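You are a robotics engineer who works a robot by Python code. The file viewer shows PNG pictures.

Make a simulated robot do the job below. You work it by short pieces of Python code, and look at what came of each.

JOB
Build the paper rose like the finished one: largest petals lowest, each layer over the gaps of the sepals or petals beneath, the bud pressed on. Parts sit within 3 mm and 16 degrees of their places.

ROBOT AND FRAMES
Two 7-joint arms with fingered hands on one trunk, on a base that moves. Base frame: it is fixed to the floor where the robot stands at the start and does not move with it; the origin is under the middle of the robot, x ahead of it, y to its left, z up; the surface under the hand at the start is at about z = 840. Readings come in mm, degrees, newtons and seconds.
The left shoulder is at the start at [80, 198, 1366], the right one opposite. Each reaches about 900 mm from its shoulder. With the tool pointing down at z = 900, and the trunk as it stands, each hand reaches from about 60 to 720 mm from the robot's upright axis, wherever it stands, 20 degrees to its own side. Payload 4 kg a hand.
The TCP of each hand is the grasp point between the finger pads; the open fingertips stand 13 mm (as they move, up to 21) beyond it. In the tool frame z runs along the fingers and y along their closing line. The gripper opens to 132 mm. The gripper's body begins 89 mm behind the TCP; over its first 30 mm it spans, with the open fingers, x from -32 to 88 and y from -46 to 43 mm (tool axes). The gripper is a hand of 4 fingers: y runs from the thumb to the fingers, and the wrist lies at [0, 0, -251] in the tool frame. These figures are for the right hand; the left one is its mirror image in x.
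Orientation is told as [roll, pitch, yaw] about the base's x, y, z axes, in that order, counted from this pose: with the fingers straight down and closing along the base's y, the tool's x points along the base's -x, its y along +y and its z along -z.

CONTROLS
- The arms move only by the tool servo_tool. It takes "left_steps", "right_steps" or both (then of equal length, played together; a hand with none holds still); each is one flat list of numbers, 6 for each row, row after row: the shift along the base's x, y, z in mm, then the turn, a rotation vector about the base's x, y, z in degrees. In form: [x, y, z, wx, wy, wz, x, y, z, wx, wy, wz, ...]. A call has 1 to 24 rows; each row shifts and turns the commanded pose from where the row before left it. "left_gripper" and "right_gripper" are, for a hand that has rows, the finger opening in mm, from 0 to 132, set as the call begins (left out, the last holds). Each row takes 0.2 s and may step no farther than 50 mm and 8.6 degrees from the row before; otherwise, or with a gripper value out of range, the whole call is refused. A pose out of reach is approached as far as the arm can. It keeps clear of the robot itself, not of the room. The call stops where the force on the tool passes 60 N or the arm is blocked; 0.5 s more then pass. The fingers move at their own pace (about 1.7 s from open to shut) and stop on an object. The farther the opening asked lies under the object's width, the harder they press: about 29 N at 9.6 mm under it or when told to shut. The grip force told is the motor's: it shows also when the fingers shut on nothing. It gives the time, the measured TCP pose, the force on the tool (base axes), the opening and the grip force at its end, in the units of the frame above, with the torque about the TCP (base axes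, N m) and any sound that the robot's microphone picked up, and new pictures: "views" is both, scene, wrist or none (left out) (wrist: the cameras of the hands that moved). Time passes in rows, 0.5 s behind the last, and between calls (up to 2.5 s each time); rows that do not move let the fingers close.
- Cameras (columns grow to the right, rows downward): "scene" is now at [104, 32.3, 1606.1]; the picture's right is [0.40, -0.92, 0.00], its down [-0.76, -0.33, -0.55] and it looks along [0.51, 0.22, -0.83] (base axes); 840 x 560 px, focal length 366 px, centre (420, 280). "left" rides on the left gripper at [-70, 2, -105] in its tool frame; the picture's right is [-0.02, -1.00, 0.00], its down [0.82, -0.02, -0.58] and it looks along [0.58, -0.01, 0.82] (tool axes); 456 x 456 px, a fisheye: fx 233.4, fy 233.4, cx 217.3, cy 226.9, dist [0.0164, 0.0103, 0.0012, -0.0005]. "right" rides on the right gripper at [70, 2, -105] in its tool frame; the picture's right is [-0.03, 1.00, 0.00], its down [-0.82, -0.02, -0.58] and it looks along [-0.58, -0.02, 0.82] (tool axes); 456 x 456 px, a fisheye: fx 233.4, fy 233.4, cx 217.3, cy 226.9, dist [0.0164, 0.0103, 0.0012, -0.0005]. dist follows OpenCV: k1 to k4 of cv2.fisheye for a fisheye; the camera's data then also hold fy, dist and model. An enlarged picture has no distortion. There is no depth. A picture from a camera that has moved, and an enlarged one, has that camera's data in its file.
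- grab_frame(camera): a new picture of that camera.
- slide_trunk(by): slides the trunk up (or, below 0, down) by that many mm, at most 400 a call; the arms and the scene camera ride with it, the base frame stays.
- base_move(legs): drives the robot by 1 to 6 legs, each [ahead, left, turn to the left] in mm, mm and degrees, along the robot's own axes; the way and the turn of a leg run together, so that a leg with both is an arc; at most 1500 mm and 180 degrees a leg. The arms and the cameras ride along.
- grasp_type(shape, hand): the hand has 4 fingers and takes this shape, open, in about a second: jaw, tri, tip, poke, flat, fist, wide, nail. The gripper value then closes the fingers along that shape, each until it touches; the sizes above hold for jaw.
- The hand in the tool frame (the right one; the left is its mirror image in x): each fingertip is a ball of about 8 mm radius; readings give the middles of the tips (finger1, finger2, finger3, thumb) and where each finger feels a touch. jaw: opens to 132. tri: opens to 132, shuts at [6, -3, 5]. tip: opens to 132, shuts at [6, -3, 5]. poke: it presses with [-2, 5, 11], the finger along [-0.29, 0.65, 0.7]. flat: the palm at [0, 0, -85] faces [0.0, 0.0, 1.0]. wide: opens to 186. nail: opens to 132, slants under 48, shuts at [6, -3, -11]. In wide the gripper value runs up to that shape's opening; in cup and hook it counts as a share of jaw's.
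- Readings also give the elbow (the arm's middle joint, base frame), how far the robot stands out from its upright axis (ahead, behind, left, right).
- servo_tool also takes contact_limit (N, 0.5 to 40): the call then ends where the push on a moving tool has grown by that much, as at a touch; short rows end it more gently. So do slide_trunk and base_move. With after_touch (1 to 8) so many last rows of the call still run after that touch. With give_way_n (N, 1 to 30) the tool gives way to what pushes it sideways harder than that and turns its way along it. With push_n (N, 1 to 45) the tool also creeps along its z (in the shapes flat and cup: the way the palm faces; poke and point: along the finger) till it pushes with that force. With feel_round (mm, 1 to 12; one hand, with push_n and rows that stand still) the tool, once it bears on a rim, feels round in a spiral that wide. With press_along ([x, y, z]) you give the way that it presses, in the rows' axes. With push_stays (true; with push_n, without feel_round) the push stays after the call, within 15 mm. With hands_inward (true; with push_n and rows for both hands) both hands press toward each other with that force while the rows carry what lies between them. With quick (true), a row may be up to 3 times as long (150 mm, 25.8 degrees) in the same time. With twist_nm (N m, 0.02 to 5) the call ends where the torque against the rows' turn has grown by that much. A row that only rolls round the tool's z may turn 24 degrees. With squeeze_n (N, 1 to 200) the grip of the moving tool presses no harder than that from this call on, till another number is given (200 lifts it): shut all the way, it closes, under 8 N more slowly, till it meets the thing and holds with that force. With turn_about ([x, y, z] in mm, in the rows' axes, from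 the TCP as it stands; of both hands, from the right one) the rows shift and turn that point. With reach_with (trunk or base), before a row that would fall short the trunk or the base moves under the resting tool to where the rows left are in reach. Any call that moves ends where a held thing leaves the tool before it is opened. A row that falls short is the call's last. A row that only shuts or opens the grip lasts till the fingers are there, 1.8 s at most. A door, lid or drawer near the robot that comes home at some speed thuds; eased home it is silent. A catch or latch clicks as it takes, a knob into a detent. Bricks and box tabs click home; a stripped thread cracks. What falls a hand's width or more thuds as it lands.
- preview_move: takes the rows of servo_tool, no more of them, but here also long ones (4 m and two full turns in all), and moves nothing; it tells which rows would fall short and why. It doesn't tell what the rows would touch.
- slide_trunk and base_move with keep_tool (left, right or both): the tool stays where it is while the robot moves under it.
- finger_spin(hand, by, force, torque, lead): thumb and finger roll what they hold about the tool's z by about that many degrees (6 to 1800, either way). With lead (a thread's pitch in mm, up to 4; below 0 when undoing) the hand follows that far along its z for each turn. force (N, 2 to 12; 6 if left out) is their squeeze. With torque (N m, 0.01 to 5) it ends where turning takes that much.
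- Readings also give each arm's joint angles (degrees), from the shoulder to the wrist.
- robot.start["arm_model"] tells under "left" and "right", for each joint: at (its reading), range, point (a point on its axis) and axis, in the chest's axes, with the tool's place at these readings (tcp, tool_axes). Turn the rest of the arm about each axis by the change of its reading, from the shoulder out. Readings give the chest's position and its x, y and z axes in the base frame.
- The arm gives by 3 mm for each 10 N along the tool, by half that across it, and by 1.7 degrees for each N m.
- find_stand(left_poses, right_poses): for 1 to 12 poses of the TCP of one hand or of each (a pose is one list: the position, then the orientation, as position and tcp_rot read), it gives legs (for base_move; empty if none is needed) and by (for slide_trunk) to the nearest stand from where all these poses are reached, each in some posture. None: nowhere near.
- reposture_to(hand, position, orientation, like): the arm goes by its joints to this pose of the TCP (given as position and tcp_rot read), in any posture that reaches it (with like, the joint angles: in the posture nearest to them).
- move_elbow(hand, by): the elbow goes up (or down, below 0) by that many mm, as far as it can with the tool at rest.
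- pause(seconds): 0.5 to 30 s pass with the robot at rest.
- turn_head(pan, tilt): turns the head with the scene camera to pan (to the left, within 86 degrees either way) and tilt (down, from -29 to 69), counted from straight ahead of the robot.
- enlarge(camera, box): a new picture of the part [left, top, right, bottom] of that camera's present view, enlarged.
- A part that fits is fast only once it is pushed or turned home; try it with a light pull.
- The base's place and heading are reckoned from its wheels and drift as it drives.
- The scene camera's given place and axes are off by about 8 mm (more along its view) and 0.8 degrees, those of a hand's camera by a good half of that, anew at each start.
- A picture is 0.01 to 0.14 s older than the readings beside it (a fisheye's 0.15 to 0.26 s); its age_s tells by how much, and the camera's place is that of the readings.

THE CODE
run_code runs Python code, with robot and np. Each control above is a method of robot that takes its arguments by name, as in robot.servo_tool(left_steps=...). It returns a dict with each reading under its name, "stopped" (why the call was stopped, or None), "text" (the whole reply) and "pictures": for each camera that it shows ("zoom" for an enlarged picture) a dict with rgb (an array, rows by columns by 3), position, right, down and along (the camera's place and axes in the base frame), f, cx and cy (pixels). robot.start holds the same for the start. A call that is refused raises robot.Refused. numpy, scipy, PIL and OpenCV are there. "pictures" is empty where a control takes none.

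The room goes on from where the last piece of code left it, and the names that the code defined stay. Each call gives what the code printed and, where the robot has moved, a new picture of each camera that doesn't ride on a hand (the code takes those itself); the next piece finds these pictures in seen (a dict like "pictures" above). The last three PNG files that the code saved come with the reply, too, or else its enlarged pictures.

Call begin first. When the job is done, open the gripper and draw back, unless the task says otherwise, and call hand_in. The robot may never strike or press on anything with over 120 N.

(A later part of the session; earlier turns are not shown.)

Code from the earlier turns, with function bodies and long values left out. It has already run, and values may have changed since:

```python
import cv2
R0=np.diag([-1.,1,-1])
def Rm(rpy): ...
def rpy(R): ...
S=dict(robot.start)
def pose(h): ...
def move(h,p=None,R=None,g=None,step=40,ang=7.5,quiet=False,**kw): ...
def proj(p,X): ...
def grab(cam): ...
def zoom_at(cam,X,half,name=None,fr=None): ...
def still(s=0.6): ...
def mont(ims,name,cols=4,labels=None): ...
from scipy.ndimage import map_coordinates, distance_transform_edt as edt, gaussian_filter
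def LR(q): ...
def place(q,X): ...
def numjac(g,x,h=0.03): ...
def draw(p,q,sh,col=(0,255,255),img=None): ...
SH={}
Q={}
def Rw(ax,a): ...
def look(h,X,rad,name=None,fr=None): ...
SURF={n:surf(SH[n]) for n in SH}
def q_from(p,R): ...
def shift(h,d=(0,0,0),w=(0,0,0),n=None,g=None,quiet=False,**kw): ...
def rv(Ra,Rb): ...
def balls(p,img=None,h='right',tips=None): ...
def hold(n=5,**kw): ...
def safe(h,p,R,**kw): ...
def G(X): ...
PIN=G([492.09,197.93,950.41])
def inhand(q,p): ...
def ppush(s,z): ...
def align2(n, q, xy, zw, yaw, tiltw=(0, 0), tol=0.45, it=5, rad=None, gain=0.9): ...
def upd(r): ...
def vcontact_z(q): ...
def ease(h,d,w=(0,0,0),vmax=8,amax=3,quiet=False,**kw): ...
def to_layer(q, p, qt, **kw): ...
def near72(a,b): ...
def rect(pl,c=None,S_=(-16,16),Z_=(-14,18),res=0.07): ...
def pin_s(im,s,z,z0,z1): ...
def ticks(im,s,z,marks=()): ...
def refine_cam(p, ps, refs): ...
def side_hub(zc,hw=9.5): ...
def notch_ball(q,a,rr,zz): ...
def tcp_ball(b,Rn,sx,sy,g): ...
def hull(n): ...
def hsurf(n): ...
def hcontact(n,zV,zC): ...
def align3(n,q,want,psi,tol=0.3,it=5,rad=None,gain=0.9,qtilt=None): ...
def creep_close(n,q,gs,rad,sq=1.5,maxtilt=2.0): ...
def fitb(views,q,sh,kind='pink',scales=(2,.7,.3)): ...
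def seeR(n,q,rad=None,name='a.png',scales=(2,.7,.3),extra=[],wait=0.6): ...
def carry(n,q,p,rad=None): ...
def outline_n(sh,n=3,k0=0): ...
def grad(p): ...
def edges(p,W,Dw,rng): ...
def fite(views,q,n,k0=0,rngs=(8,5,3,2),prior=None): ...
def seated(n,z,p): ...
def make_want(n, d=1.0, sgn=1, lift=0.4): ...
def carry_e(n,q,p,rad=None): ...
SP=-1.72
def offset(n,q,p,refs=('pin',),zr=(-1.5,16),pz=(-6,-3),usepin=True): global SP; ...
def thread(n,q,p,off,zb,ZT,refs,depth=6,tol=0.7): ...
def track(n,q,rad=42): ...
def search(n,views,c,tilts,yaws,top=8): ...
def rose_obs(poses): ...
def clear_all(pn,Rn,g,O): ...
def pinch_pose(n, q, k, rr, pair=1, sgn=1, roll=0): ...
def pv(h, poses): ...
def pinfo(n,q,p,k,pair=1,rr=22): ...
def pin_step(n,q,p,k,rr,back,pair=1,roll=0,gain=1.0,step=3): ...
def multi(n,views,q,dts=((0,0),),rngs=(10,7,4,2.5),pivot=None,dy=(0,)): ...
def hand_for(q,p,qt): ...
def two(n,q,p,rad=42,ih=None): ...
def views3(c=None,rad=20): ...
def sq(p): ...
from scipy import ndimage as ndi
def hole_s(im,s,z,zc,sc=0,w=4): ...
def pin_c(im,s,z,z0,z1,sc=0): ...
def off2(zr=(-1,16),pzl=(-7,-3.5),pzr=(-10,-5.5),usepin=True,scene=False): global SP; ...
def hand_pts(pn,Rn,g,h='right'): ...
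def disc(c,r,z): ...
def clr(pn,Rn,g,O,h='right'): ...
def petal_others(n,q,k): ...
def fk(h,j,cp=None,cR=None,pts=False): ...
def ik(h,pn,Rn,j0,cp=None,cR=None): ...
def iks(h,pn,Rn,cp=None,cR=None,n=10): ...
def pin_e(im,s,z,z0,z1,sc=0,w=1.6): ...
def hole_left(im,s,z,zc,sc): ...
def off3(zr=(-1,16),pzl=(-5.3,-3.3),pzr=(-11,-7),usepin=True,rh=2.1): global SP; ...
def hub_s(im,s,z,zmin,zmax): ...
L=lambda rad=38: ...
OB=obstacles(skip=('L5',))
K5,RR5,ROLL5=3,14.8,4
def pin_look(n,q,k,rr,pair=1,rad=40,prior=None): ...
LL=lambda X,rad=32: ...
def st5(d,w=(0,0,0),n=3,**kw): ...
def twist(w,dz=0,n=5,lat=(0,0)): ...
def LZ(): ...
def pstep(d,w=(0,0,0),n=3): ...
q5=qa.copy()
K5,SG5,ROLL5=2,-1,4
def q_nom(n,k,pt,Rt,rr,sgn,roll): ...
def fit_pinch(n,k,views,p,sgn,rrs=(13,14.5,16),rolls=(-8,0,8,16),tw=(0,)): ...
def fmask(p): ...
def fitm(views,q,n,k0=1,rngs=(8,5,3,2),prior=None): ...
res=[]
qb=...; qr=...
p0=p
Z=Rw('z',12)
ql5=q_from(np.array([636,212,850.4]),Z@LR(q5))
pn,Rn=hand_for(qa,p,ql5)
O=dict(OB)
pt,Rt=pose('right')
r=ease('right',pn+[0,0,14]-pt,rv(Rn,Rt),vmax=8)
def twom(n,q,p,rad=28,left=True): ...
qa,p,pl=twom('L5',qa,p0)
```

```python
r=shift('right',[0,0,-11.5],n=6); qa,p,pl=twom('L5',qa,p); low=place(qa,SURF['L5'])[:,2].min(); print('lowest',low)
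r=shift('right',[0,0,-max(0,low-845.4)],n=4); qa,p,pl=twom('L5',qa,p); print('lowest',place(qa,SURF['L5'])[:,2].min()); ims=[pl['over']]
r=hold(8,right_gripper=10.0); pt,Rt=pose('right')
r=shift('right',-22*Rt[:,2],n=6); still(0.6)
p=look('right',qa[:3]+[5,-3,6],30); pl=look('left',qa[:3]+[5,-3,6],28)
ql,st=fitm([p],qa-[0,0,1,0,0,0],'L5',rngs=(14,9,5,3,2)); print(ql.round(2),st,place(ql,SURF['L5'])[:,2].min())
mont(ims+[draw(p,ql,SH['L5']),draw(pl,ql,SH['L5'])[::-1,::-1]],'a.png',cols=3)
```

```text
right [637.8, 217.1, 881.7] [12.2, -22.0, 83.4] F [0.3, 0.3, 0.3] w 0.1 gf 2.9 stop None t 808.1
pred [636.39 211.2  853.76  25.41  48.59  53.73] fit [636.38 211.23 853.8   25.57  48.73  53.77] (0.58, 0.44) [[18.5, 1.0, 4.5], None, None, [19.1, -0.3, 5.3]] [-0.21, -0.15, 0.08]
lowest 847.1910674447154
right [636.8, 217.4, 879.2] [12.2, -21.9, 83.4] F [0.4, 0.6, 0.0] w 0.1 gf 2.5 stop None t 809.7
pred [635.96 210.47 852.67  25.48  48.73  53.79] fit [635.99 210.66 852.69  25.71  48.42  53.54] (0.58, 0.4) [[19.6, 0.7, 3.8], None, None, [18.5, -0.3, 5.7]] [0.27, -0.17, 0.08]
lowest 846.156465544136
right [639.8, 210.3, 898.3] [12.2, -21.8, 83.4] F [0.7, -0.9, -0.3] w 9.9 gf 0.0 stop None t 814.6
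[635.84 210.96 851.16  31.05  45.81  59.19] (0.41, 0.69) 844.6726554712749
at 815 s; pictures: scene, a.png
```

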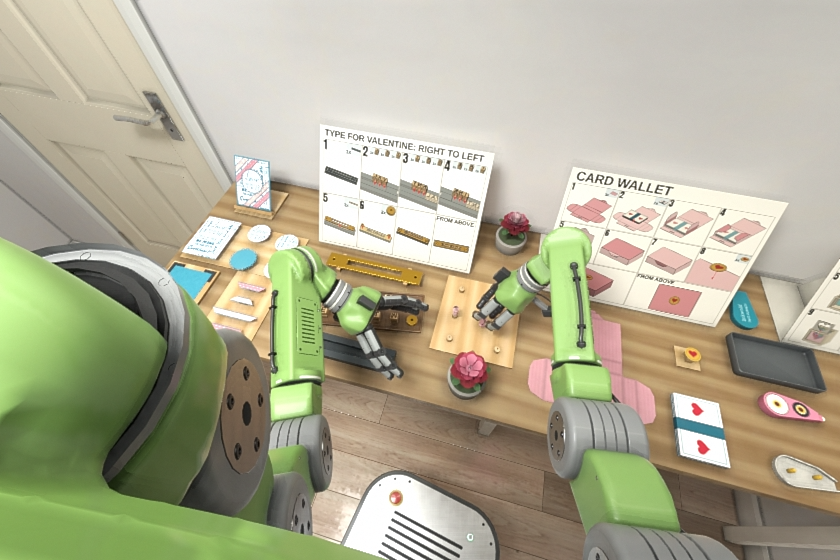

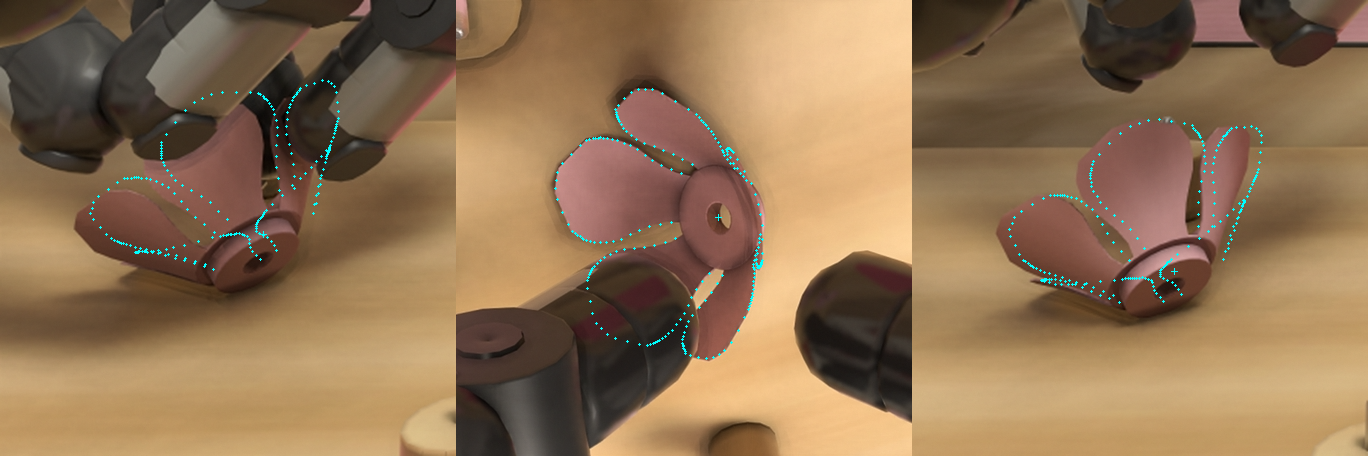

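```python
q5=ql.copy(); q5[2]-=0.5
K5,SG5,ROLL5,RR5=1,1,5,15.4
pp,Rp,sl=pinch_pose('L5',q5,K5,RR5,1,SG5,ROLL5); pre=pp-20*Rp[:,2]
O=dict(OB); O['self']=petal_others('L5',q5,K5); print(pre.round(1),rpy(Rp).round(1),{a:b for a,b in clr(pp,Rp,10,O).items() if b<40})
chain=[(np.array([636,205,950.]),Rm([0,0,70])),(np.array([632,205,950.]),Rm([0,0,-30])),(pre+[0,0,40],Rp),(pp,Rp)]
txt=pv('right',chain); print(txt[:250])
if 'every row is in reach' in txt:
    move('right',*chain[0],g=11,step=12); move('right',*chain[1],step=10,ang=8); move('right',*chain[2],step=10,ang=8); move('right',pre,Rp,step=8); print(S['right_joint angles'])
    def pin_look(n,q,k,rr,pair=1,rad=28,prior=None):
        still(0.6); c=place(q,np.array([[0,0,8.]]))[0]
        p=look('right',c,rad); best=None
        for dd in ([0,0,0],[0,0,1.5],[0,0,-1.5],[1.5,0,0],[-1.5,0,0],[0,1.5,0],[0,-1.5,0]):
            q2,st=fitm([p],q+np.r_[dd,0,0,0],n,rngs=(9,5,3,2),prior=prior)
            if best is None or st[1]>best[1][1]: best=(q2,st)
        q2,st=best; print(q2.round(2),st,'F',S['right_mean force'],S.get('right_touch'),S['right_grip_width'],S['right_grip_force']); pinfo(n,q2,p,k,pair,rr)
        p['over']=balls(p,draw(p,q2,SH[n])); return q2,p
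    qa,p=pin_look('L5',q5,K5,RR5,prior=[.3,.3,.3,2,2,2])
    pl=look('left',q5[:3]+[0,0,15],35)
    mont([p['over'],balls(pl,draw(pl,q5,SH['L5']))[::-1,::-1]],'a.png',cols=2)
```

```text
[632.9 198.8 895.8] [ -14.4   -7.2 -133.9] {'pegL3': 26.7, 'pegL5': 16.8, 'bud': 30.1, 'self': 6.5, 'board': 12.4}
every row is in reach
right fingertips at the last pose, as now bent (base frame): [[648.0, 204.0, 866.0], [624.0, 178.0, 871.0], [606.0, 196.0, 877.0], [630.0, 222.0, 872.0]]
right [637.5, 205.2, 949.3] [-0.2, -0.1, 69.9] F [-0.5, 0.5, 0.0] w 9.9 gf 0.0 stop None t 816.7
right [631.2, 204.0, 951.9] [0.1, 0.0, -30.1] F [0.5, 0.3, 0.4] w 9.9 gf 0.0 stop None t 819.8
right [633.2, 197.3, 936.1] [-14.5, -7.2, -133.8] F [-0.4, 0.0, -0.7] w 9.9 gf 0.1 stop None t 822.9
right [633.2, 200.3, 895.1] [-14.5, -7.2, -133.5] F [0.3, -0.3, 0.6] w 9.9 gf 0.1 stop None t 824.7
[-23.5, 28.0, 41.6, 15.0, 51.1, -119.1, 108.6]
[636.7  211.55 852.04  31.74  46.19  58.36] (0.49, 0.53) F [0.34, 0.09, 0.22] None 9.9 0.0
pinch mid: along 16.8 side 1.1 normal -1.04 | y-axis vs normal: along 0.8 side -1.0 | balls normal [ 11.9 -14. ]
at 825 s; pictures: scene, a.png
```

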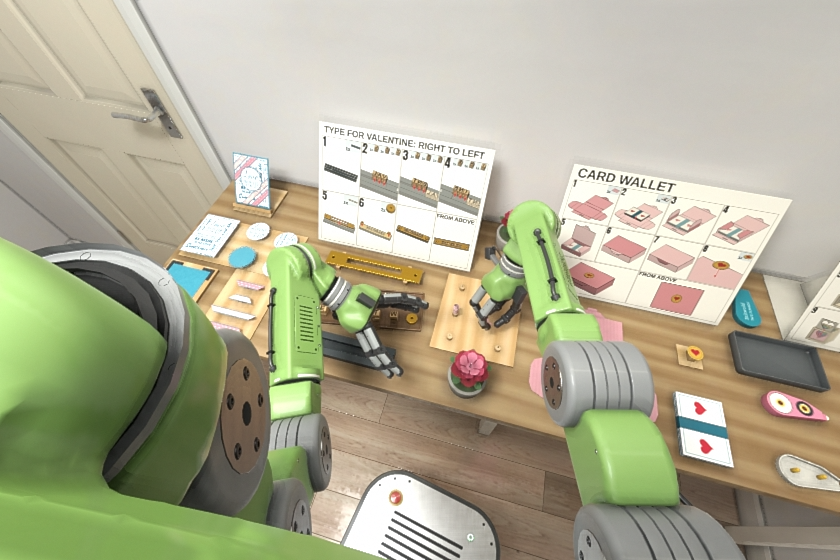

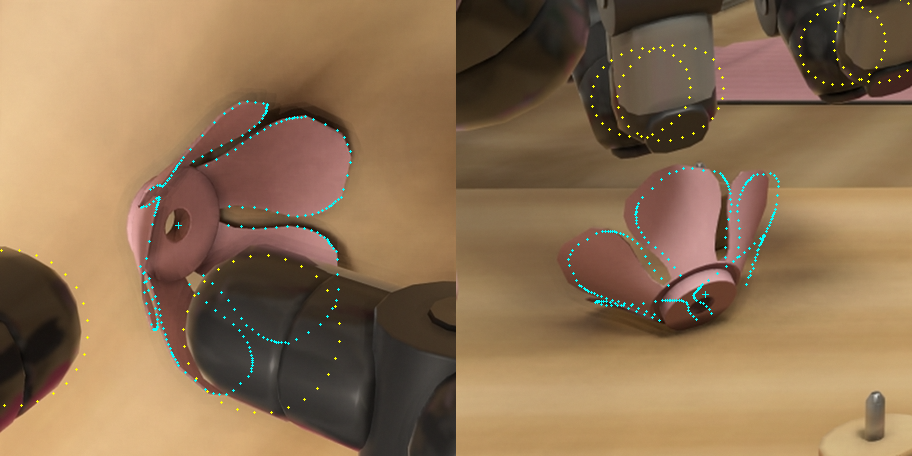

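```python
PR=[.5,.5,.5,8,8,8]; q5=qa.copy(); ims=[]
for back,gain in ((10,0.6),(4.5,0.4),(1.0,0.3)):
    pin_step('L5',qa,p,K5,RR5,back,1,ROLL5,gain=gain,step=2); qa,p=pin_look('L5',q5,K5,RR5,prior=PR); ims.append(p['over'])
pl=look('left',q5[:3]+[0,0,15],25); ims.append(balls(pl,draw(pl,qa,SH['L5']))[::-1,::-1])
mont(ims,'a.png',cols=2)
```

```text
step [-1.62  0.08 -6.83]
[636.88 211.59 851.35  31.79  46.35  58.16] (0.59, 0.55) F [-0.22, -0.03, 0.11] None 9.9 0.1
pinch mid: along 10.2 side -0.0 normal -1.04 | y-axis vs normal: along 0.9 side -1.1 | balls normal [ 11.9 -14. ]
step [-1.52 -0.02 -5.63]
[636.51 211.44 852.06  31.68  46.49  58.17] (0.65, 0.5) F [-0.29, -0.01, 0.06] None 9.9 0.1
pinch mid: along 4.4 side 1.0 normal 0.48 | y-axis vs normal: along 0.9 side -1.0 | balls normal [ 13.4 -12.5]
step [-0.92  0.57 -3.51]
[636.55 210.61 851.92  31.73  46.34  58.27] (0.65, 0.53) F [0.04, 0.07, 0.49] None 9.9 0.2
pinch mid: along 1.5 side -0.2 normal 0.47 | y-axis vs normal: along 0.8 side -1.0 | balls normal [ 13.4 -12.5]
at 830 s; pictures: scene, a.png
```

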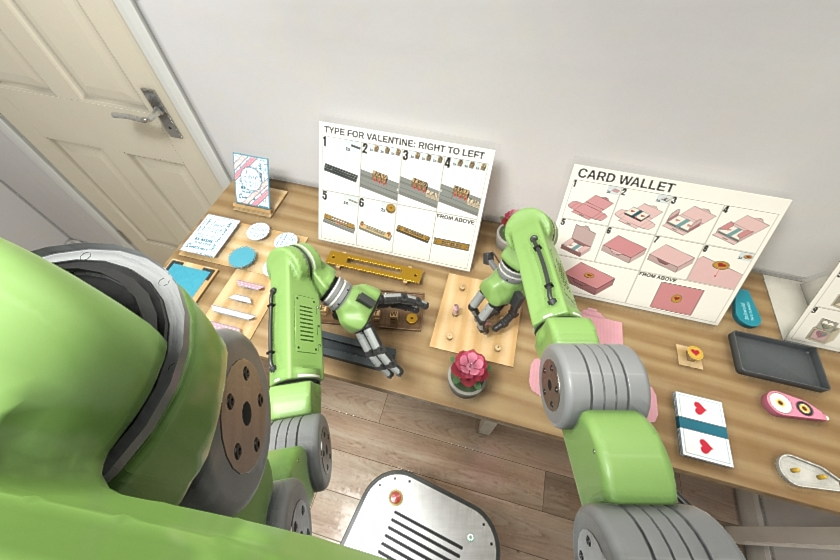

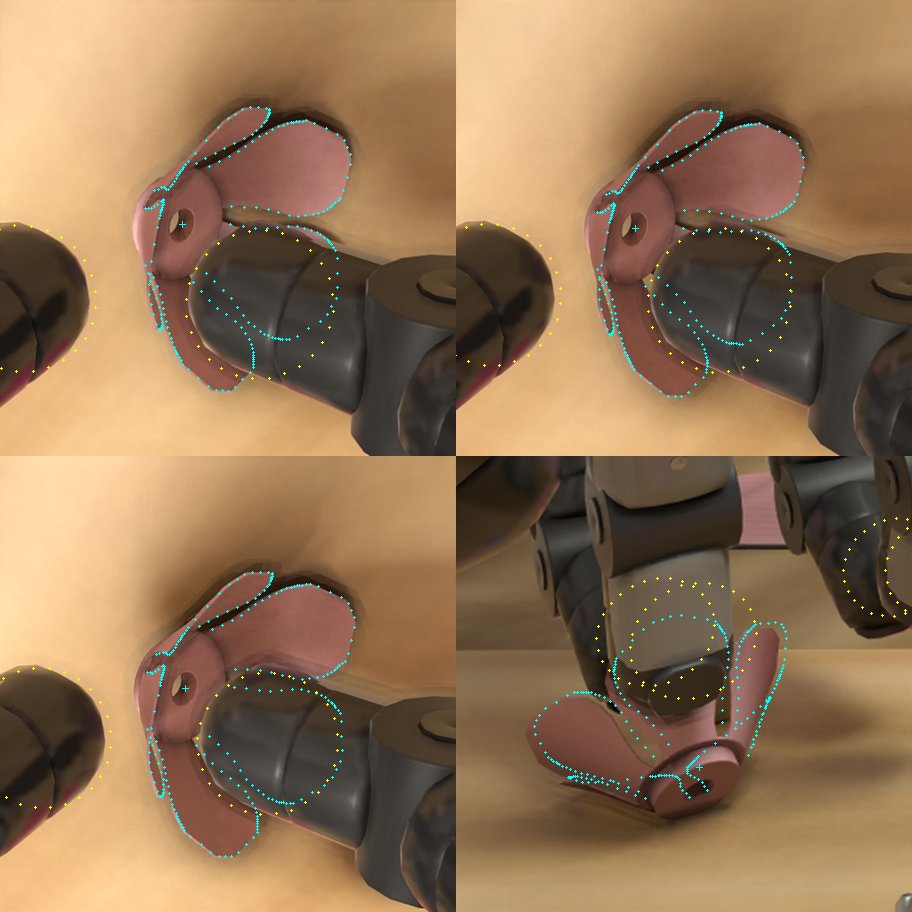

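```python
pt,Rt=p['tcpm']; shift('right',1.2*Rt[:,2],n=2,quiet=True); qa,p=pin_look('L5',q5,K5,RR5,prior=PR); ims=[p['over']]
pl=look('left',q5[:3]+[0,0,15],25); ims.append(balls(pl,draw(pl,qa,SH['L5']))[::-1,::-1])
mont(ims,'a.png',cols=2)
```

```text
[636.45 211.11 851.82  31.77  46.23  58.36] (0.61, 0.49) F [-0.29, -0.1, -0.33] None 9.9 0.1
pinch mid: along -0.2 side -0.1 normal 0.26 | y-axis vs normal: along 0.8 side -1.0 | balls normal [ 13.2 -12.7]
at 831 s; pictures: scene, a.png
```

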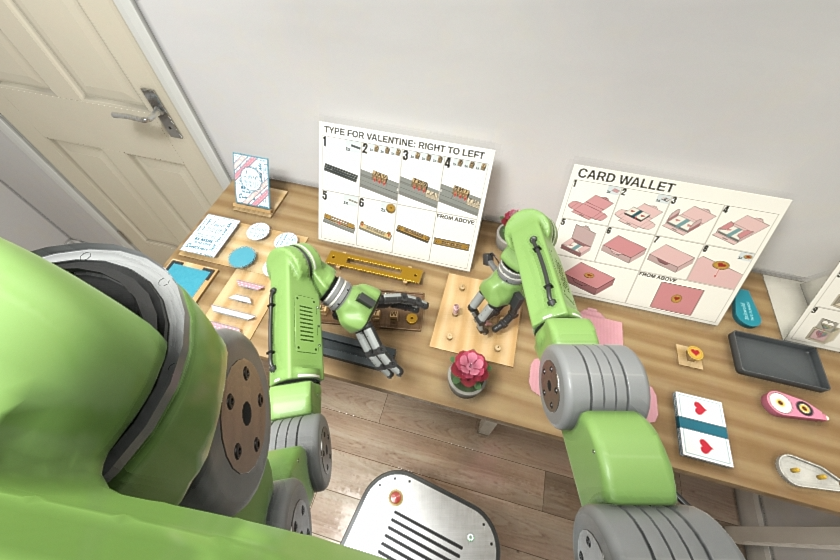

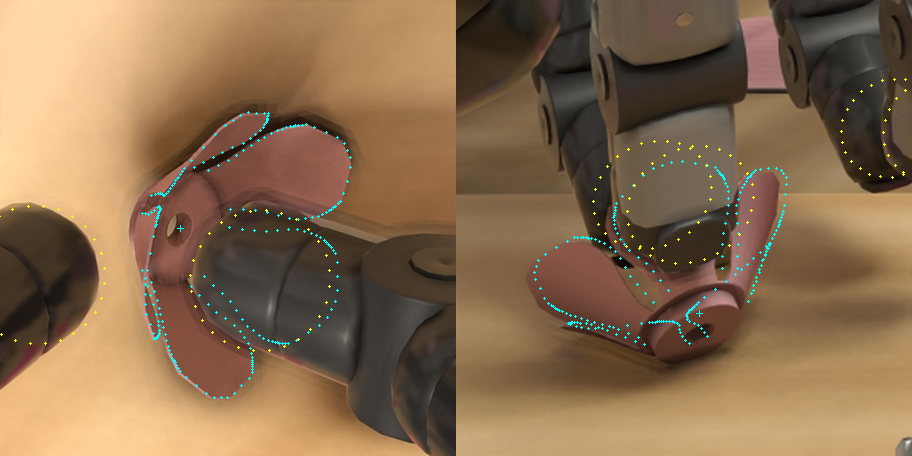

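```python
r=hold(6,right_gripper=6.0,squeeze_n=3)
r=hold(10,right_gripper=0.0,squeeze_n=3); qa,p=pin_look('L5',qa,K5,RR5,prior=[.5,.5,.5,.5,.5,.5]); ims=[p['over']]; print(S['right_fingertips'])
t=S.get('right_touch')
if t and t[0] is not None and t[3] is not None:
    r=ease('right',[0,0,25],vmax=3); qa,p,pl=twom('L5',qa,p); pinfo('L5',qa,p,K5,1,RR5); ims+=[p['over'],pl['over']]
mont(ims,'a.png',cols=3)
```

```text
[637.92 210.03 851.99  27.61  46.54  60.11] (0.56, 0.51) F [0.06, 0.15, -0.39] [[18.7, 1.2, 6.3], None, None, [18.0, -0.5, 5.8]] 0.2 3.0
pinch mid: along -1.8 side 0.7 normal -0.09 | y-axis vs normal: along -2.0 side 0.7 | balls normal [ 5.8 -6. ]
[[17.7, 6.5, 6.6], [-18.5, 6.3, 5.1], [-18.1, -5.6, 4.3], [17.9, -5.4, 6.2]]
right [629.1, 199.2, 902.2] [-14.5, -7.2, -133.5] F [0.7, 0.0, -0.2] w 0.2 gf 2.8 stop None t 838.9
pred [638.42 210.08 876.28  27.62  46.57  60.14] fit [638.   209.89 875.43  27.99  45.87  60.25] (0.45, 0.53) [[17.4, 0.3, 5.7], None, None, [18.2, -0.2, 5.5]] [0.26, 0.11, -0.02]
pinch mid: along -0.8 side 0.3 normal -0.04 | y-axis vs normal: along -2.2 side 0.6 | balls normal [ 5.9 -6. ]
at 840 s; pictures: scene, a.png
```

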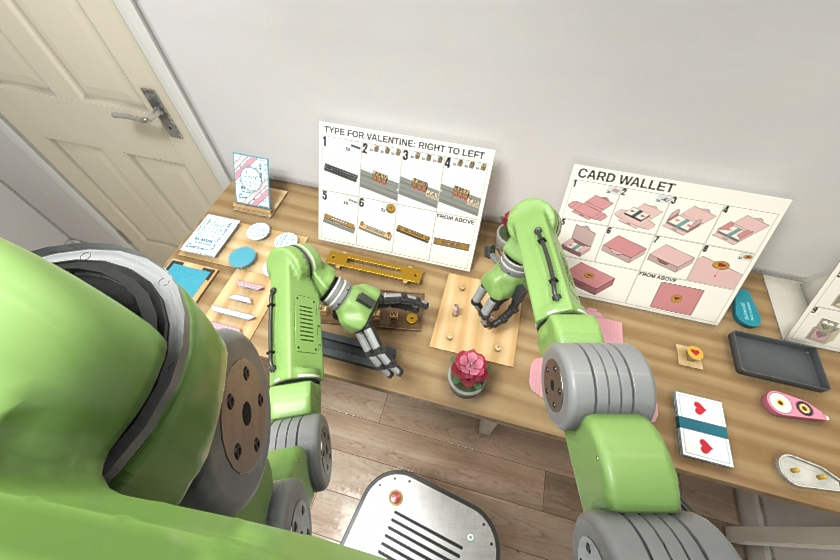

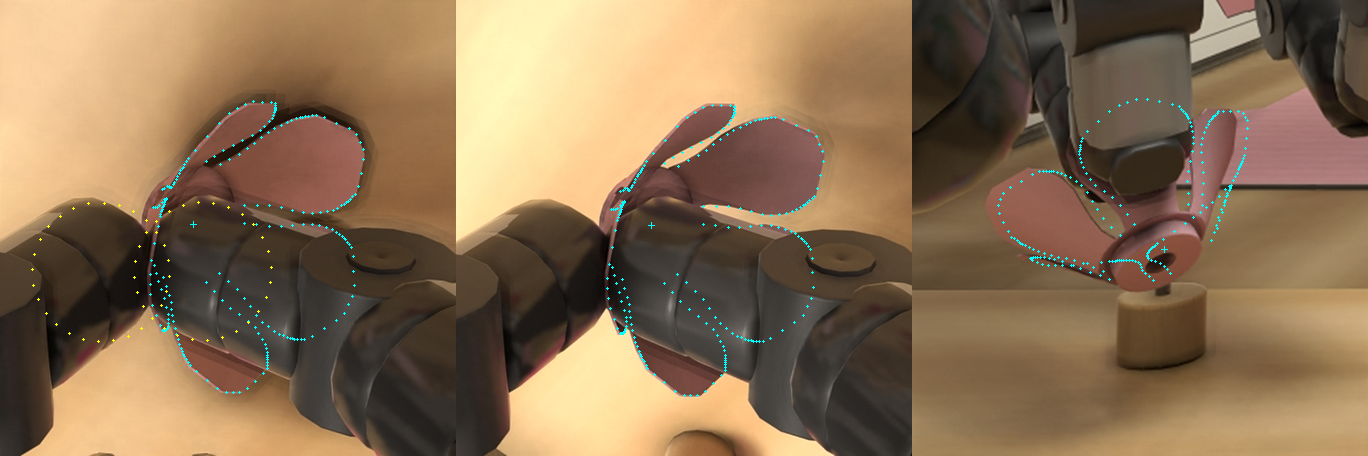

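```python
p0=p; qt=np.array([*PIN[:2],985,0,0,261.4-72*K5]); pn,Rn=hand_for(qa,p,qt); pt,Rt=pose('right'); print(pn.round(1),rpy(Rn).round(1))
chain=[(np.array([600,190,1000.]),Rm([-3,-3,-110])),(np.array([560,180,1010.]),Rm([12,0,-50])),(pn,Rn),(pn-[0,0,40],Rn)]
txt=pv('right',chain); print(txt[:200])
if 'every row is in reach' in txt:
    r=move('right',pt+[0,0,40],Rt,step=8)
    for c in chain[:3]:
        r=move('right',*c,step=8,ang=4); print(S.get('right_touch'))
        if r['stopped']: break
    print(S['right_joint angles'],S['chest position'])
plp,Rl=pose('left'); print(plp,rpy(Rl))
def orbit(daz,dz,dist=0):
    Z=Rw('z',daz); v=plp-PIN; v[2]=0; v=v*(1+dist/np.linalg.norm(v)); return np.array([*(PIN+Z@v)[:2],plp[2]+dz]),Z@Rl
for daz in (0,15,30):
    c=orbit(daz,55); print(daz,c[0].round(0),pv('left',[c])[:160].split('\n')[0])
```

```text
[508.5 177.2 998.6] [37.8  5.3 -5.2]
every row is in reach
right fingertips at the last pose, as now bent (base frame): [[490.0, 188.0, 960.0], [526.0, 184.0, 957.0], [524.0, 174.0, 950.0], [489.0, 178.0, 952.0]]
right [628.8, 198.9, 941.9] [-14.5, -7.2, -133.5] F [0.0, 0.3, 0.2] w 0.2 gf 3.1 stop None t 841.0
right [600.4, 191.0, 1002.2] [-2.5, -3.0, -110.0] F [-0.7, 0.4, -0.3] w 0.2 gf 3.0 stop None t 843.2
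[[18.0, 0.7, 6.2], None, None, [18.3, 0.0, 5.8]]
right [559.2, 180.7, 1010.2] [11.8, 0.2, -50.5] F [-0.6, -0.4, 0.3] w 0.2 gf 2.7 stop None t 846.9
[[18.3, 0.6, 5.6], None, None, [17.4, 0.0, 5.7]]
right [507.1, 175.7, 998.1] [38.0, 5.3, -5.2] F [0.4, -0.5, -0.2] w 0.2 gf 2.8 stop None t 850.4
[[17.5, 0.9, 6.2], None, None, [17.7, -0.4, 5.9]]
[-11.0, -33.5, 66.1, 80.3, 84.1, -127.6, -14.3] [114.7, 153.8, 1372.3]
[493.4 333.9 945. ] [-0.1 54.9 95. ]
0 [ 493.  334. 1000.] every row is in reach
15 [ 458.  329. 1000.] every row is in reach
30 [ 425.  316. 1000.] left hand would fall short: row 15 (row 15: the arm would meet the robot's body; short by 4.0 mm and 1.0 degrees; another posture of the arm reaches the last po
at 850 s; pictures: scene
```

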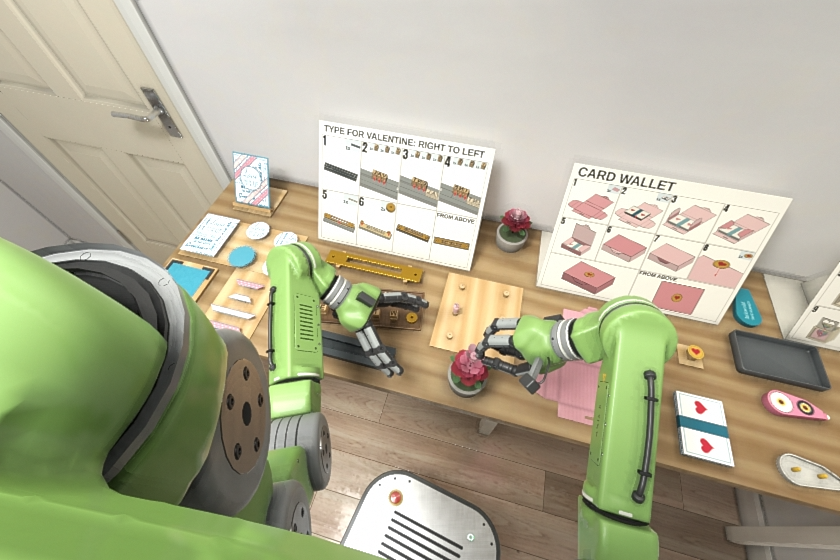

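```python
c=orbit(20,55); r=safe('left',*c,step=10,ang=4)
if r is None: r=safe('left',*orbit(15,55),step=10,ang=4)
qa,p,pl=twom('L5',qa,p0); pinfo('L5',qa,p,K5,1,RR5)
qb,st=fitm([p,pl],qa,'L5',rngs=(12,8,5,3,2)); print('both',qb.round(2),st)
qt=np.array([*PIN[:2],947.7+3.4+12,0,0,261.4-72*K5]); r=to_layer(qa,p,qt,vmax=3)
qa,p,pl=twom('L5',qa,p)
pr=look('right',PIN+[0,0,0],40); pl=look('left',PIN+[0,0,3],20); ps=zoom_at('scene',PIN,24,None,grab('scene'))
A,s,z,e1=rect(pl); print(pl['position'],pr['position'],e1)
mont([ticks(A,s,z),draw(pr,Q['L4'],SH['L4']),sq(ps)],'a.png',cols=3)
```

```text
SKIP [ 446.8905105   325.93066998 1000.        ] left hand would fall short: row 9 (row 9: the arm would meet the robot's body; short by 5.0 mm and 1.0 degrees; another posture of the arm reaches the last pose; with reach_with the robot looks for a place from which the rows are 
SKIP [ 458.21217458  329.44031741 1000.        ] left hand would fall short: row 10 (row 10: the arm would meet the robot's body; short by 5.0 mm and 1.0 degrees; another posture of the arm reaches the last pose; with reach_with the robot looks for a place from which the rows ar
pred [ 493.03  197.32  983.92    0.1    -0.07 -170.7 ] fit [ 492.7   197.12  984.3     0.97    0.38 -170.29] (0.72, 0.46) [[17.4, 1.0, 6.3], None, None, [18.0, 0.3, 5.8]] [0.12, -0.09, 0.08]
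pinch mid: along -1.2 side 0.4 normal 0.14 | y-axis vs normal: along -3.0 side 0.5 | balls normal [ 6.1 -5.8]
both [ 493.21  198.31  982.84    1.63    0.66 -170.98] (0.66, 0.34)
right [509.8, 177.9, 976.9] [37.1, 4.9, -5.2] F [-0.4, 0.1, -0.5] w 0.2 gf 2.9 stop None t 853.7
pred [ 494.39  198.69  963.05    0.05    0.13 -170.21] fit [ 494.23  198.34  963.45   -0.22   -0.58 -170.6 ] (0.44, 0.53) [[18.0, 0.9, 6.6], None, None, [17.6, -0.2, 5.6]] [0.22, 0.04, 0.07]
[479.25156284 453.02456829 949.54785903] [ 441.57124793  125.13604038 1064.43585937] [-0.99860317 -0.05283667  0.        ]
at 854 s; pictures: scene, a.png
```

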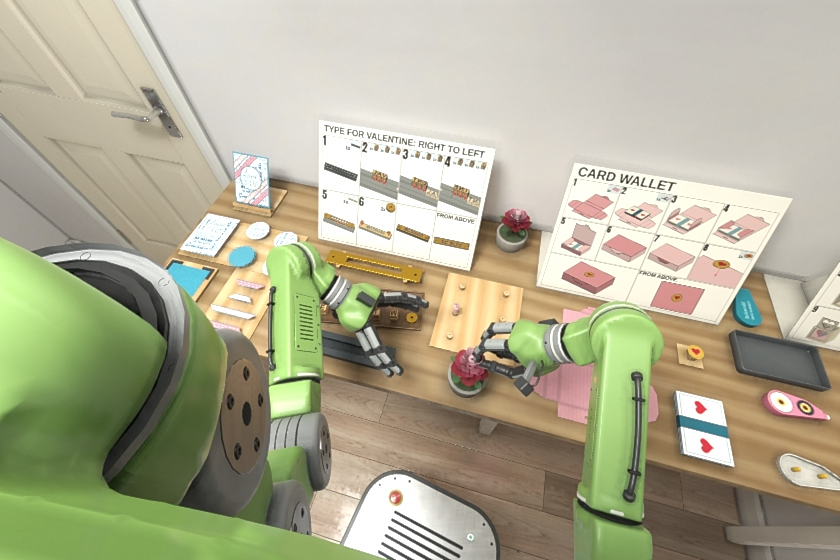

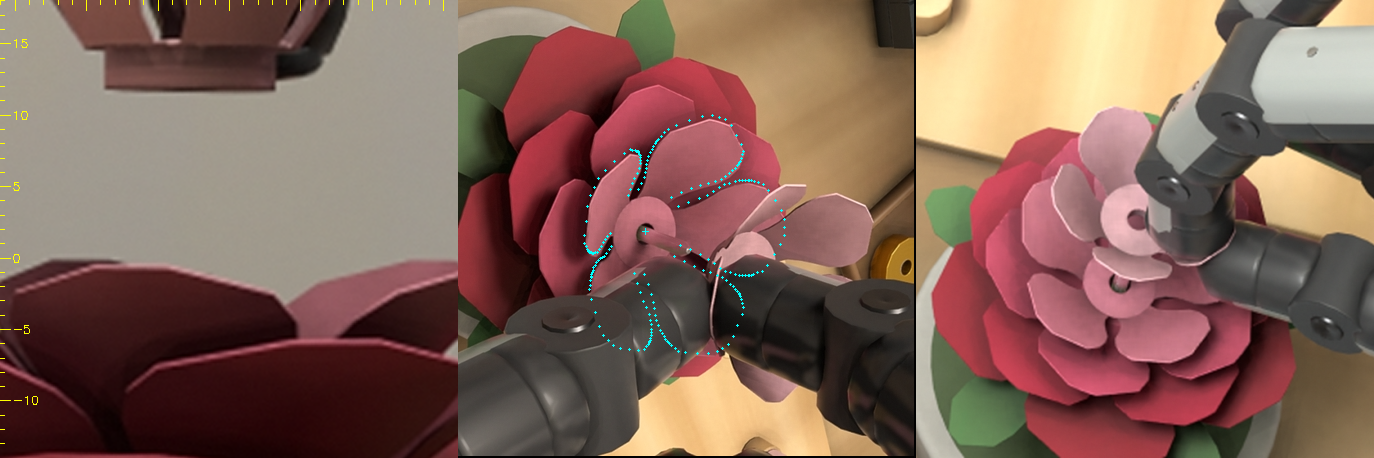

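```python
r=safe('left',*orbit(0,58),step=10)
if r is None: r=safe('left',*orbit(-8,58),step=10)
still(0.7)
def tri_views():
    pr=look('right',PIN+[0,0,-2],22); pl=look('left',PIN+[0,0,3],20); ps=zoom_at('scene',PIN,20,None,grab('scene'))
    A,s,z,e1=rect(pl); B,_,zb_,e2=rect(pr,Z_=(-20,12)); C,_,zc_,e3=rect(ps,Z_=(-40,40),res=0.07)
    C=cv2.resize(C,(458,458),interpolation=cv2.INTER_AREA); zc_=np.linspace(40,-40,458)
    return (A,s,z,e1,pl),(B,s,zb_,e2,pr),(C,s,zc_,e3,ps)
VA,VB,VC=tri_views(); print(VA[3],VB[3],VC[3],VA[4]['position'],S['chest position'],S['right_position'])
mont([ticks(*VA[:3]),ticks(*VB[:3]),ticks(*VC[:3])],'a.png',cols=3)
```

```text
left [493.5, 336.1, 1002.5] [-0.1, 54.9, 95.0] F [-0.3, -0.2, -0.5] w 132.0 gf 0.0 stop None t 856.1
[-0.99873255 -0.05033187  0.        ] [ 0.81943835 -0.57316733  0.        ] [ 0.04659112 -0.99891404  0.        ] [ 479.83942171  454.08435167 1006.95044471] [115.9, 154.9, 1377.8] [509.9, 177.8, 976.8]
at 857 s; pictures: scene, a.png
```

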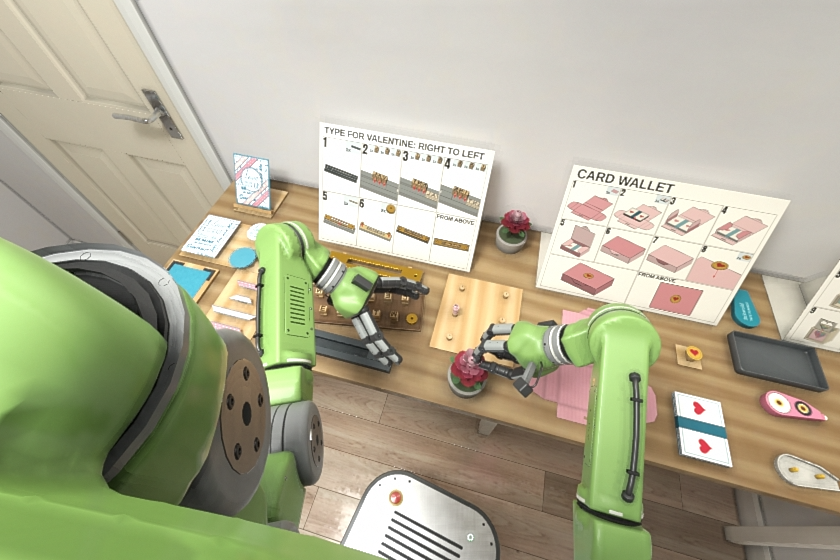

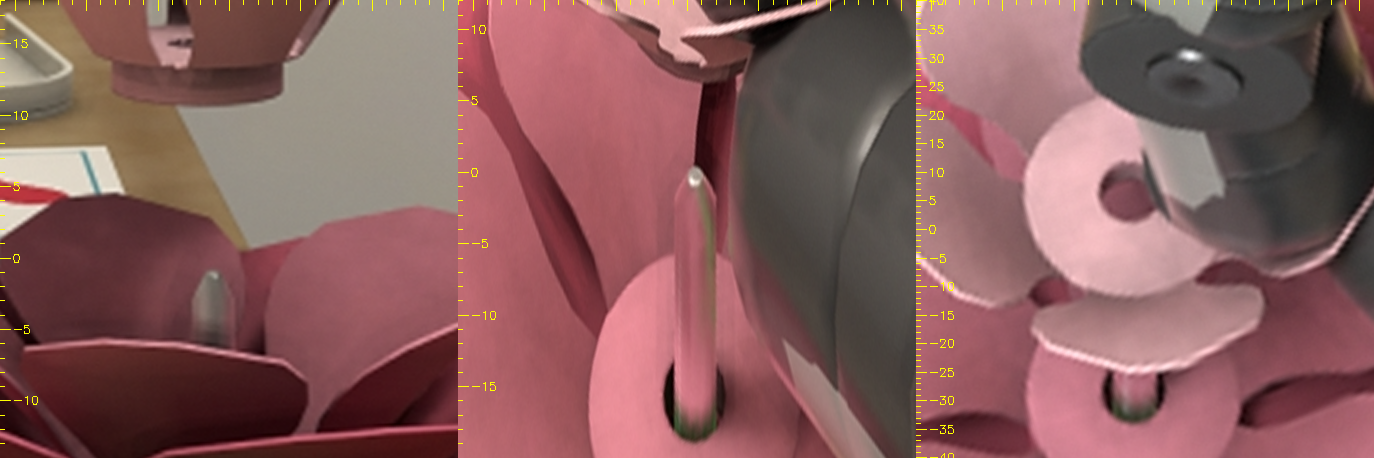

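```python
IH5=inhand(qa,p)
def hub_l(A,s,z,zc):
    # side edges of the hub band, by gradient, around the expected height
    rows=A[(z>zc+0.2)&(z<zc+1.8)].astype(float).mean(0); g=np.linalg.norm(np.gradient(gaussian_filter(rows,(1,0)),axis=0),axis=1)
    best=None
    for k in range(165,174):
        v=np.minimum(g[:-k],8)*np.minimum(g[k:],8); v[abs(s[:-k]+5.9-SP)>3.5]=0; i=v.argmax()
        if best is None or v[i]>best[0]: best=(v[i],(s[i]+s[i+k])/2,k*0.07)
    return best[1],best[2]
SP=-1.1
def off5(zc):
    still(0.7); VA,VB,VC=tri_views(); A,s,z,e1,pl=VA; B,_,zb_,e2,pr=VB
    pt,Rt=pr['tcpm']; qq=q_from(pt+Rt@R0@IH5[:3],Rt@R0@LR(IH5)); hb=place(qq,np.array([[0,0,-3.]]))[0]
    hs=(hb-PIN)@e2; sp2=pin_e(B,s,zb_,-13,-9,sc=0.5); sh,w=hub_l(A,s,z,zc)
    off=np.linalg.solve([e1[:2],e2[:2]],[sh-SP,hs-sp2])
    print(f'L pin {SP:.2f} hub {sh:.2f} w {w:.1f} | R pin {sp2:.2f} hub {hs:.2f} | lat {sh-SP:.2f} {hs-sp2:.2f} off {off.round(2)} model z-gap {hb[2]-PIN[2]:.1f} F {S["right_mean force"]} tcp {S["right_position"]} {S.get("right_touch")}')
    return off,[ticks(A,s,z,[(SP,(0,255,0)),(sh,(0,255,255))]),ticks(B,s,zb_,[(sp2,(0,255,0)),(hs,(0,255,255))]),ticks(*VC[:3])]
off,ims=off5(11.4)
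shift('right',[-off[0]*.5,-off[1]*.5,-7],n=5,quiet=True)
off,im2=off5(4.4)
mont(ims+im2,'a.png',cols=3)
```

```text
L pin -1.10 hub -2.21 w 11.8 | R pin 0.63 hub 1.21 | lat -1.11 0.59 off [1.09 0.53] model z-gap 12.6 F [0.24, -0.28, -0.13] tcp [509.9, 177.8, 976.8] [[18.2, 0.5, 6.1], None, None, [18.0, 0.1, 6.0]]
L pin -1.10 hub -0.63 w 11.7 | R pin 0.21 hub 0.51 | lat 0.47 0.30 off [-0.41 -1.1 ] model z-gap 5.4 F [-0.08, -0.1, 0.19] tcp [508.0, 175.4, 970.2] [[18.2, 1.3, 6.0], None, None, [18.2, -0.4, 6.0]]
at 859 s; pictures: scene, a.png
```

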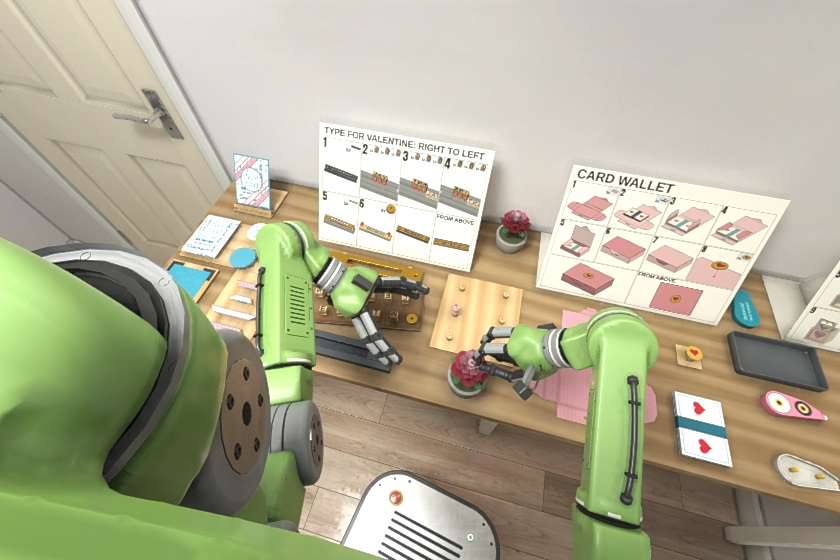

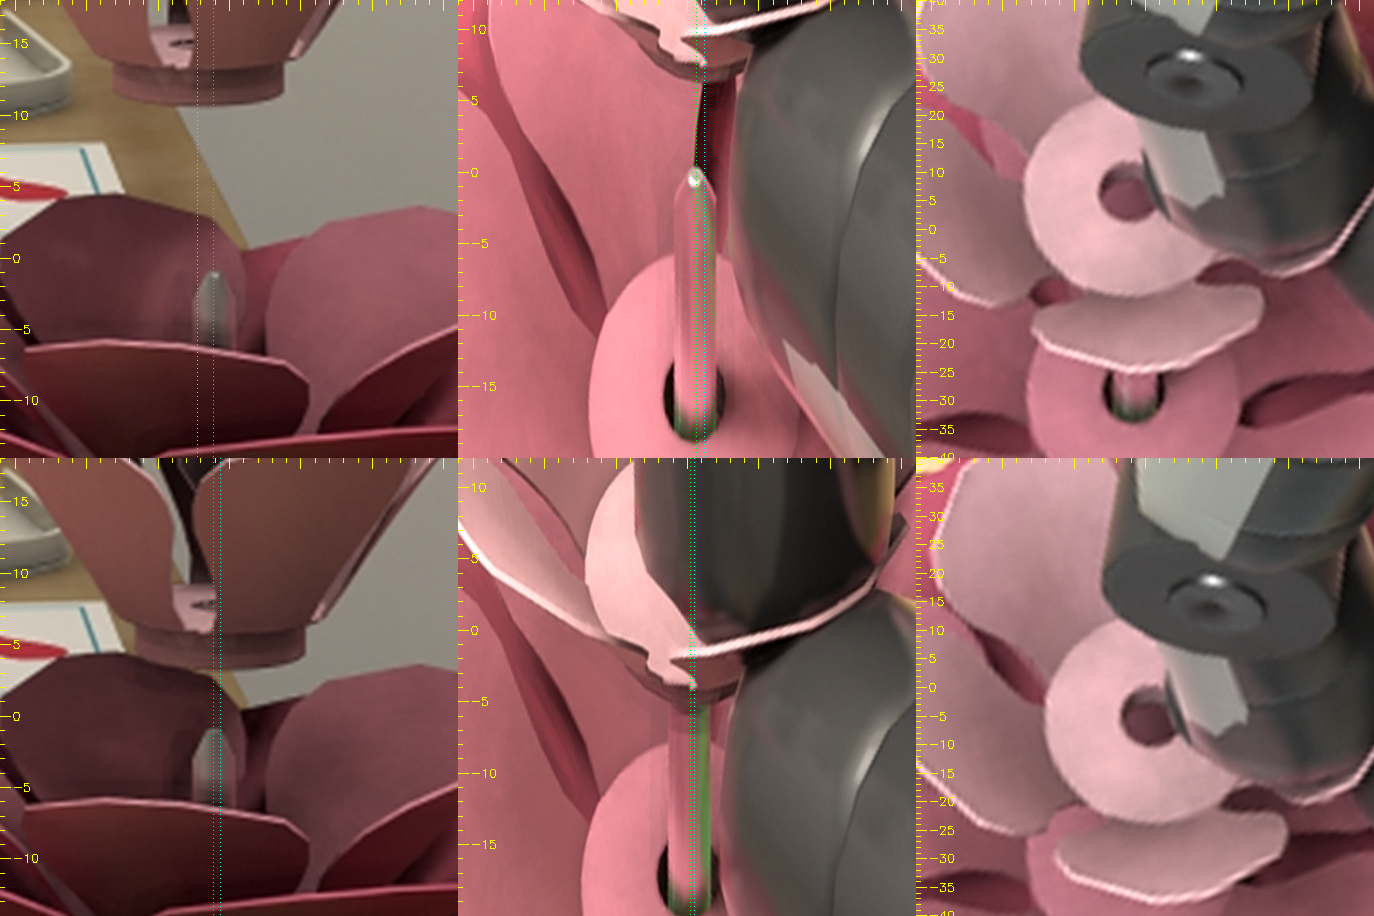

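```python
shift('right',[0.2,0.55,-2.2],n=3,quiet=True)
off,ims=off5(2.2)
if np.linalg.norm(off)<3:
    shift('right',[-off[0]*.45,-off[1]*.45,-1.9],n=3,quiet=True)
    off,im2=off5(0.4); ims+=im2
mont(ims,'a.png',cols=3)
```

```text
L pin -1.10 hub -0.98 w 11.6 | R pin 1.33 hub 1.92 | lat 0.12 0.60 off [-0.06 -1.14] model z-gap 2.8 F [0.08, 0.16, -0.12] tcp [511.2, 175.4, 967.5] [[17.9, 1.5, 6.2], None, None, [18.8, 0.1, 6.6]]
L pin -1.10 hub -0.98 w 11.8 | R pin 0.91 hub 0.73 | lat 0.12 -0.17 off [-0.12  0.12] model z-gap 1.7 F [-0.29, -0.08, 0.17] tcp [508.5, 176.4, 965.6] [[17.7, 0.9, 6.4], None, None, [17.7, 0.1, 6.2]]
at 862 s; pictures: scene, a.png
```

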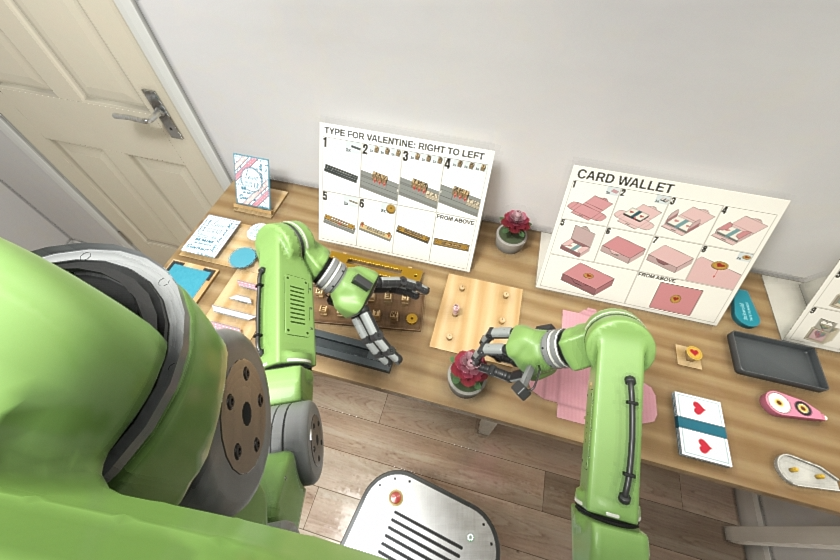

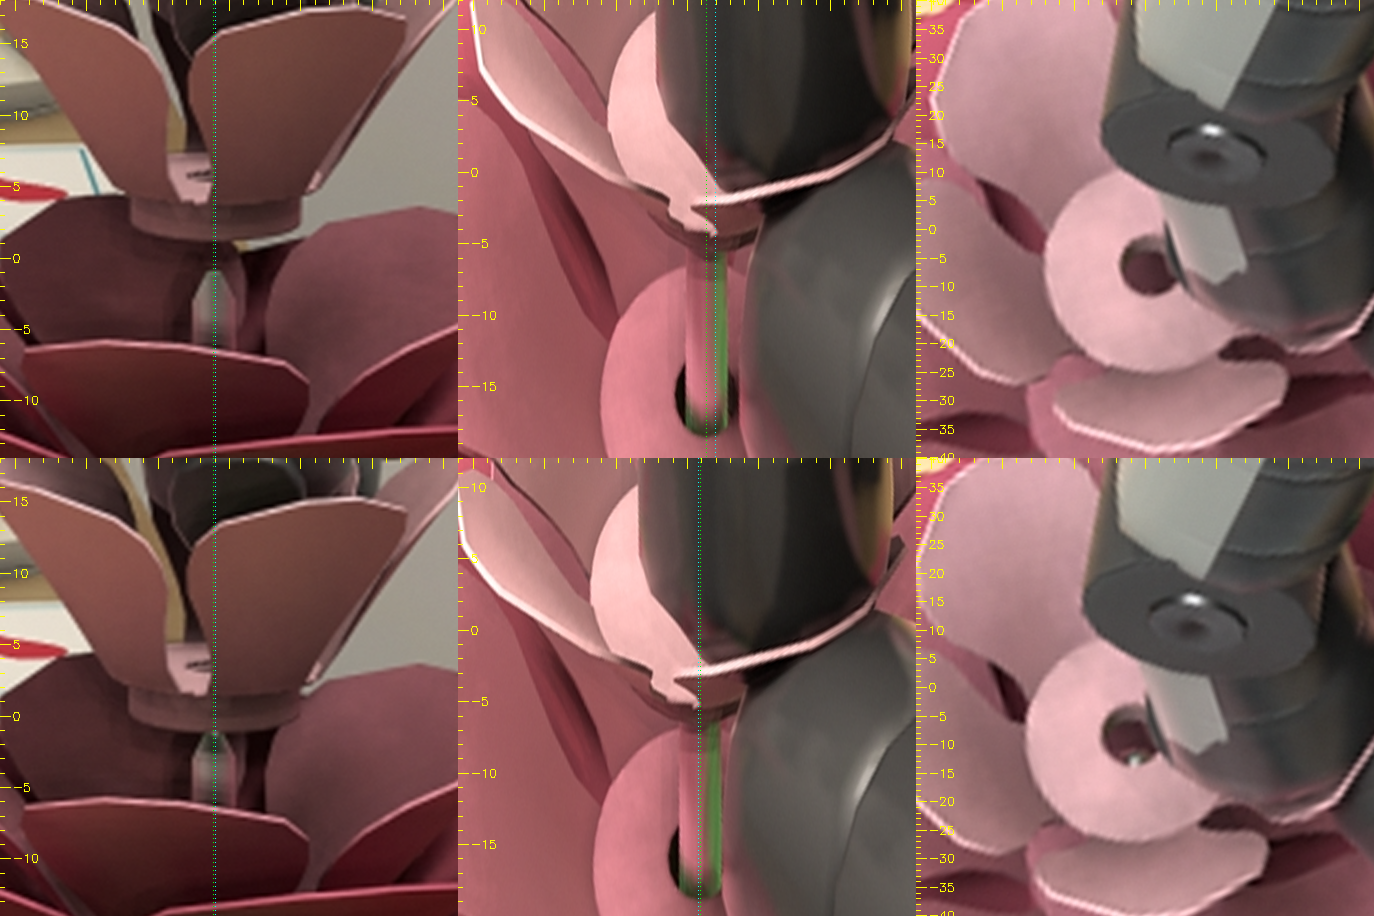

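```python
shift('right',[0,0,-2.2],n=3,quiet=True)
off,ims=off5(-2.0)
if np.linalg.norm(off)<1.6:
    shift('right',[-off[0]*.3,-off[1]*.3,-2.0],n=3,quiet=True)
    off,im2=off5(-4.0); ims+=im2
mont(ims,'a.png',cols=3)
```

```text
L pin -1.10 hub -1.44 w 11.9 | R pin 0.42 hub 0.60 | lat -0.34 0.19 off [0.33 0.14] model z-gap -1.5 F [-0.4, -0.07, 0.29] tcp [510.0, 177.8, 961.3] [[17.5, 0.8, 6.5], None, None, [17.5, 0.3, 6.6]]
L pin -1.10 hub -0.95 w 11.9 | R pin 0.28 hub 0.22 | lat 0.15 -0.06 off [-0.15 -0.1 ] model z-gap -1.9 F [0.24, 0.2, 0.17] tcp [509.0, 177.9, 961.5] [[18.5, 0.8, 5.2], None, None, [18.0, 0.1, 5.4]]
at 865 s; pictures: scene, a.png
```

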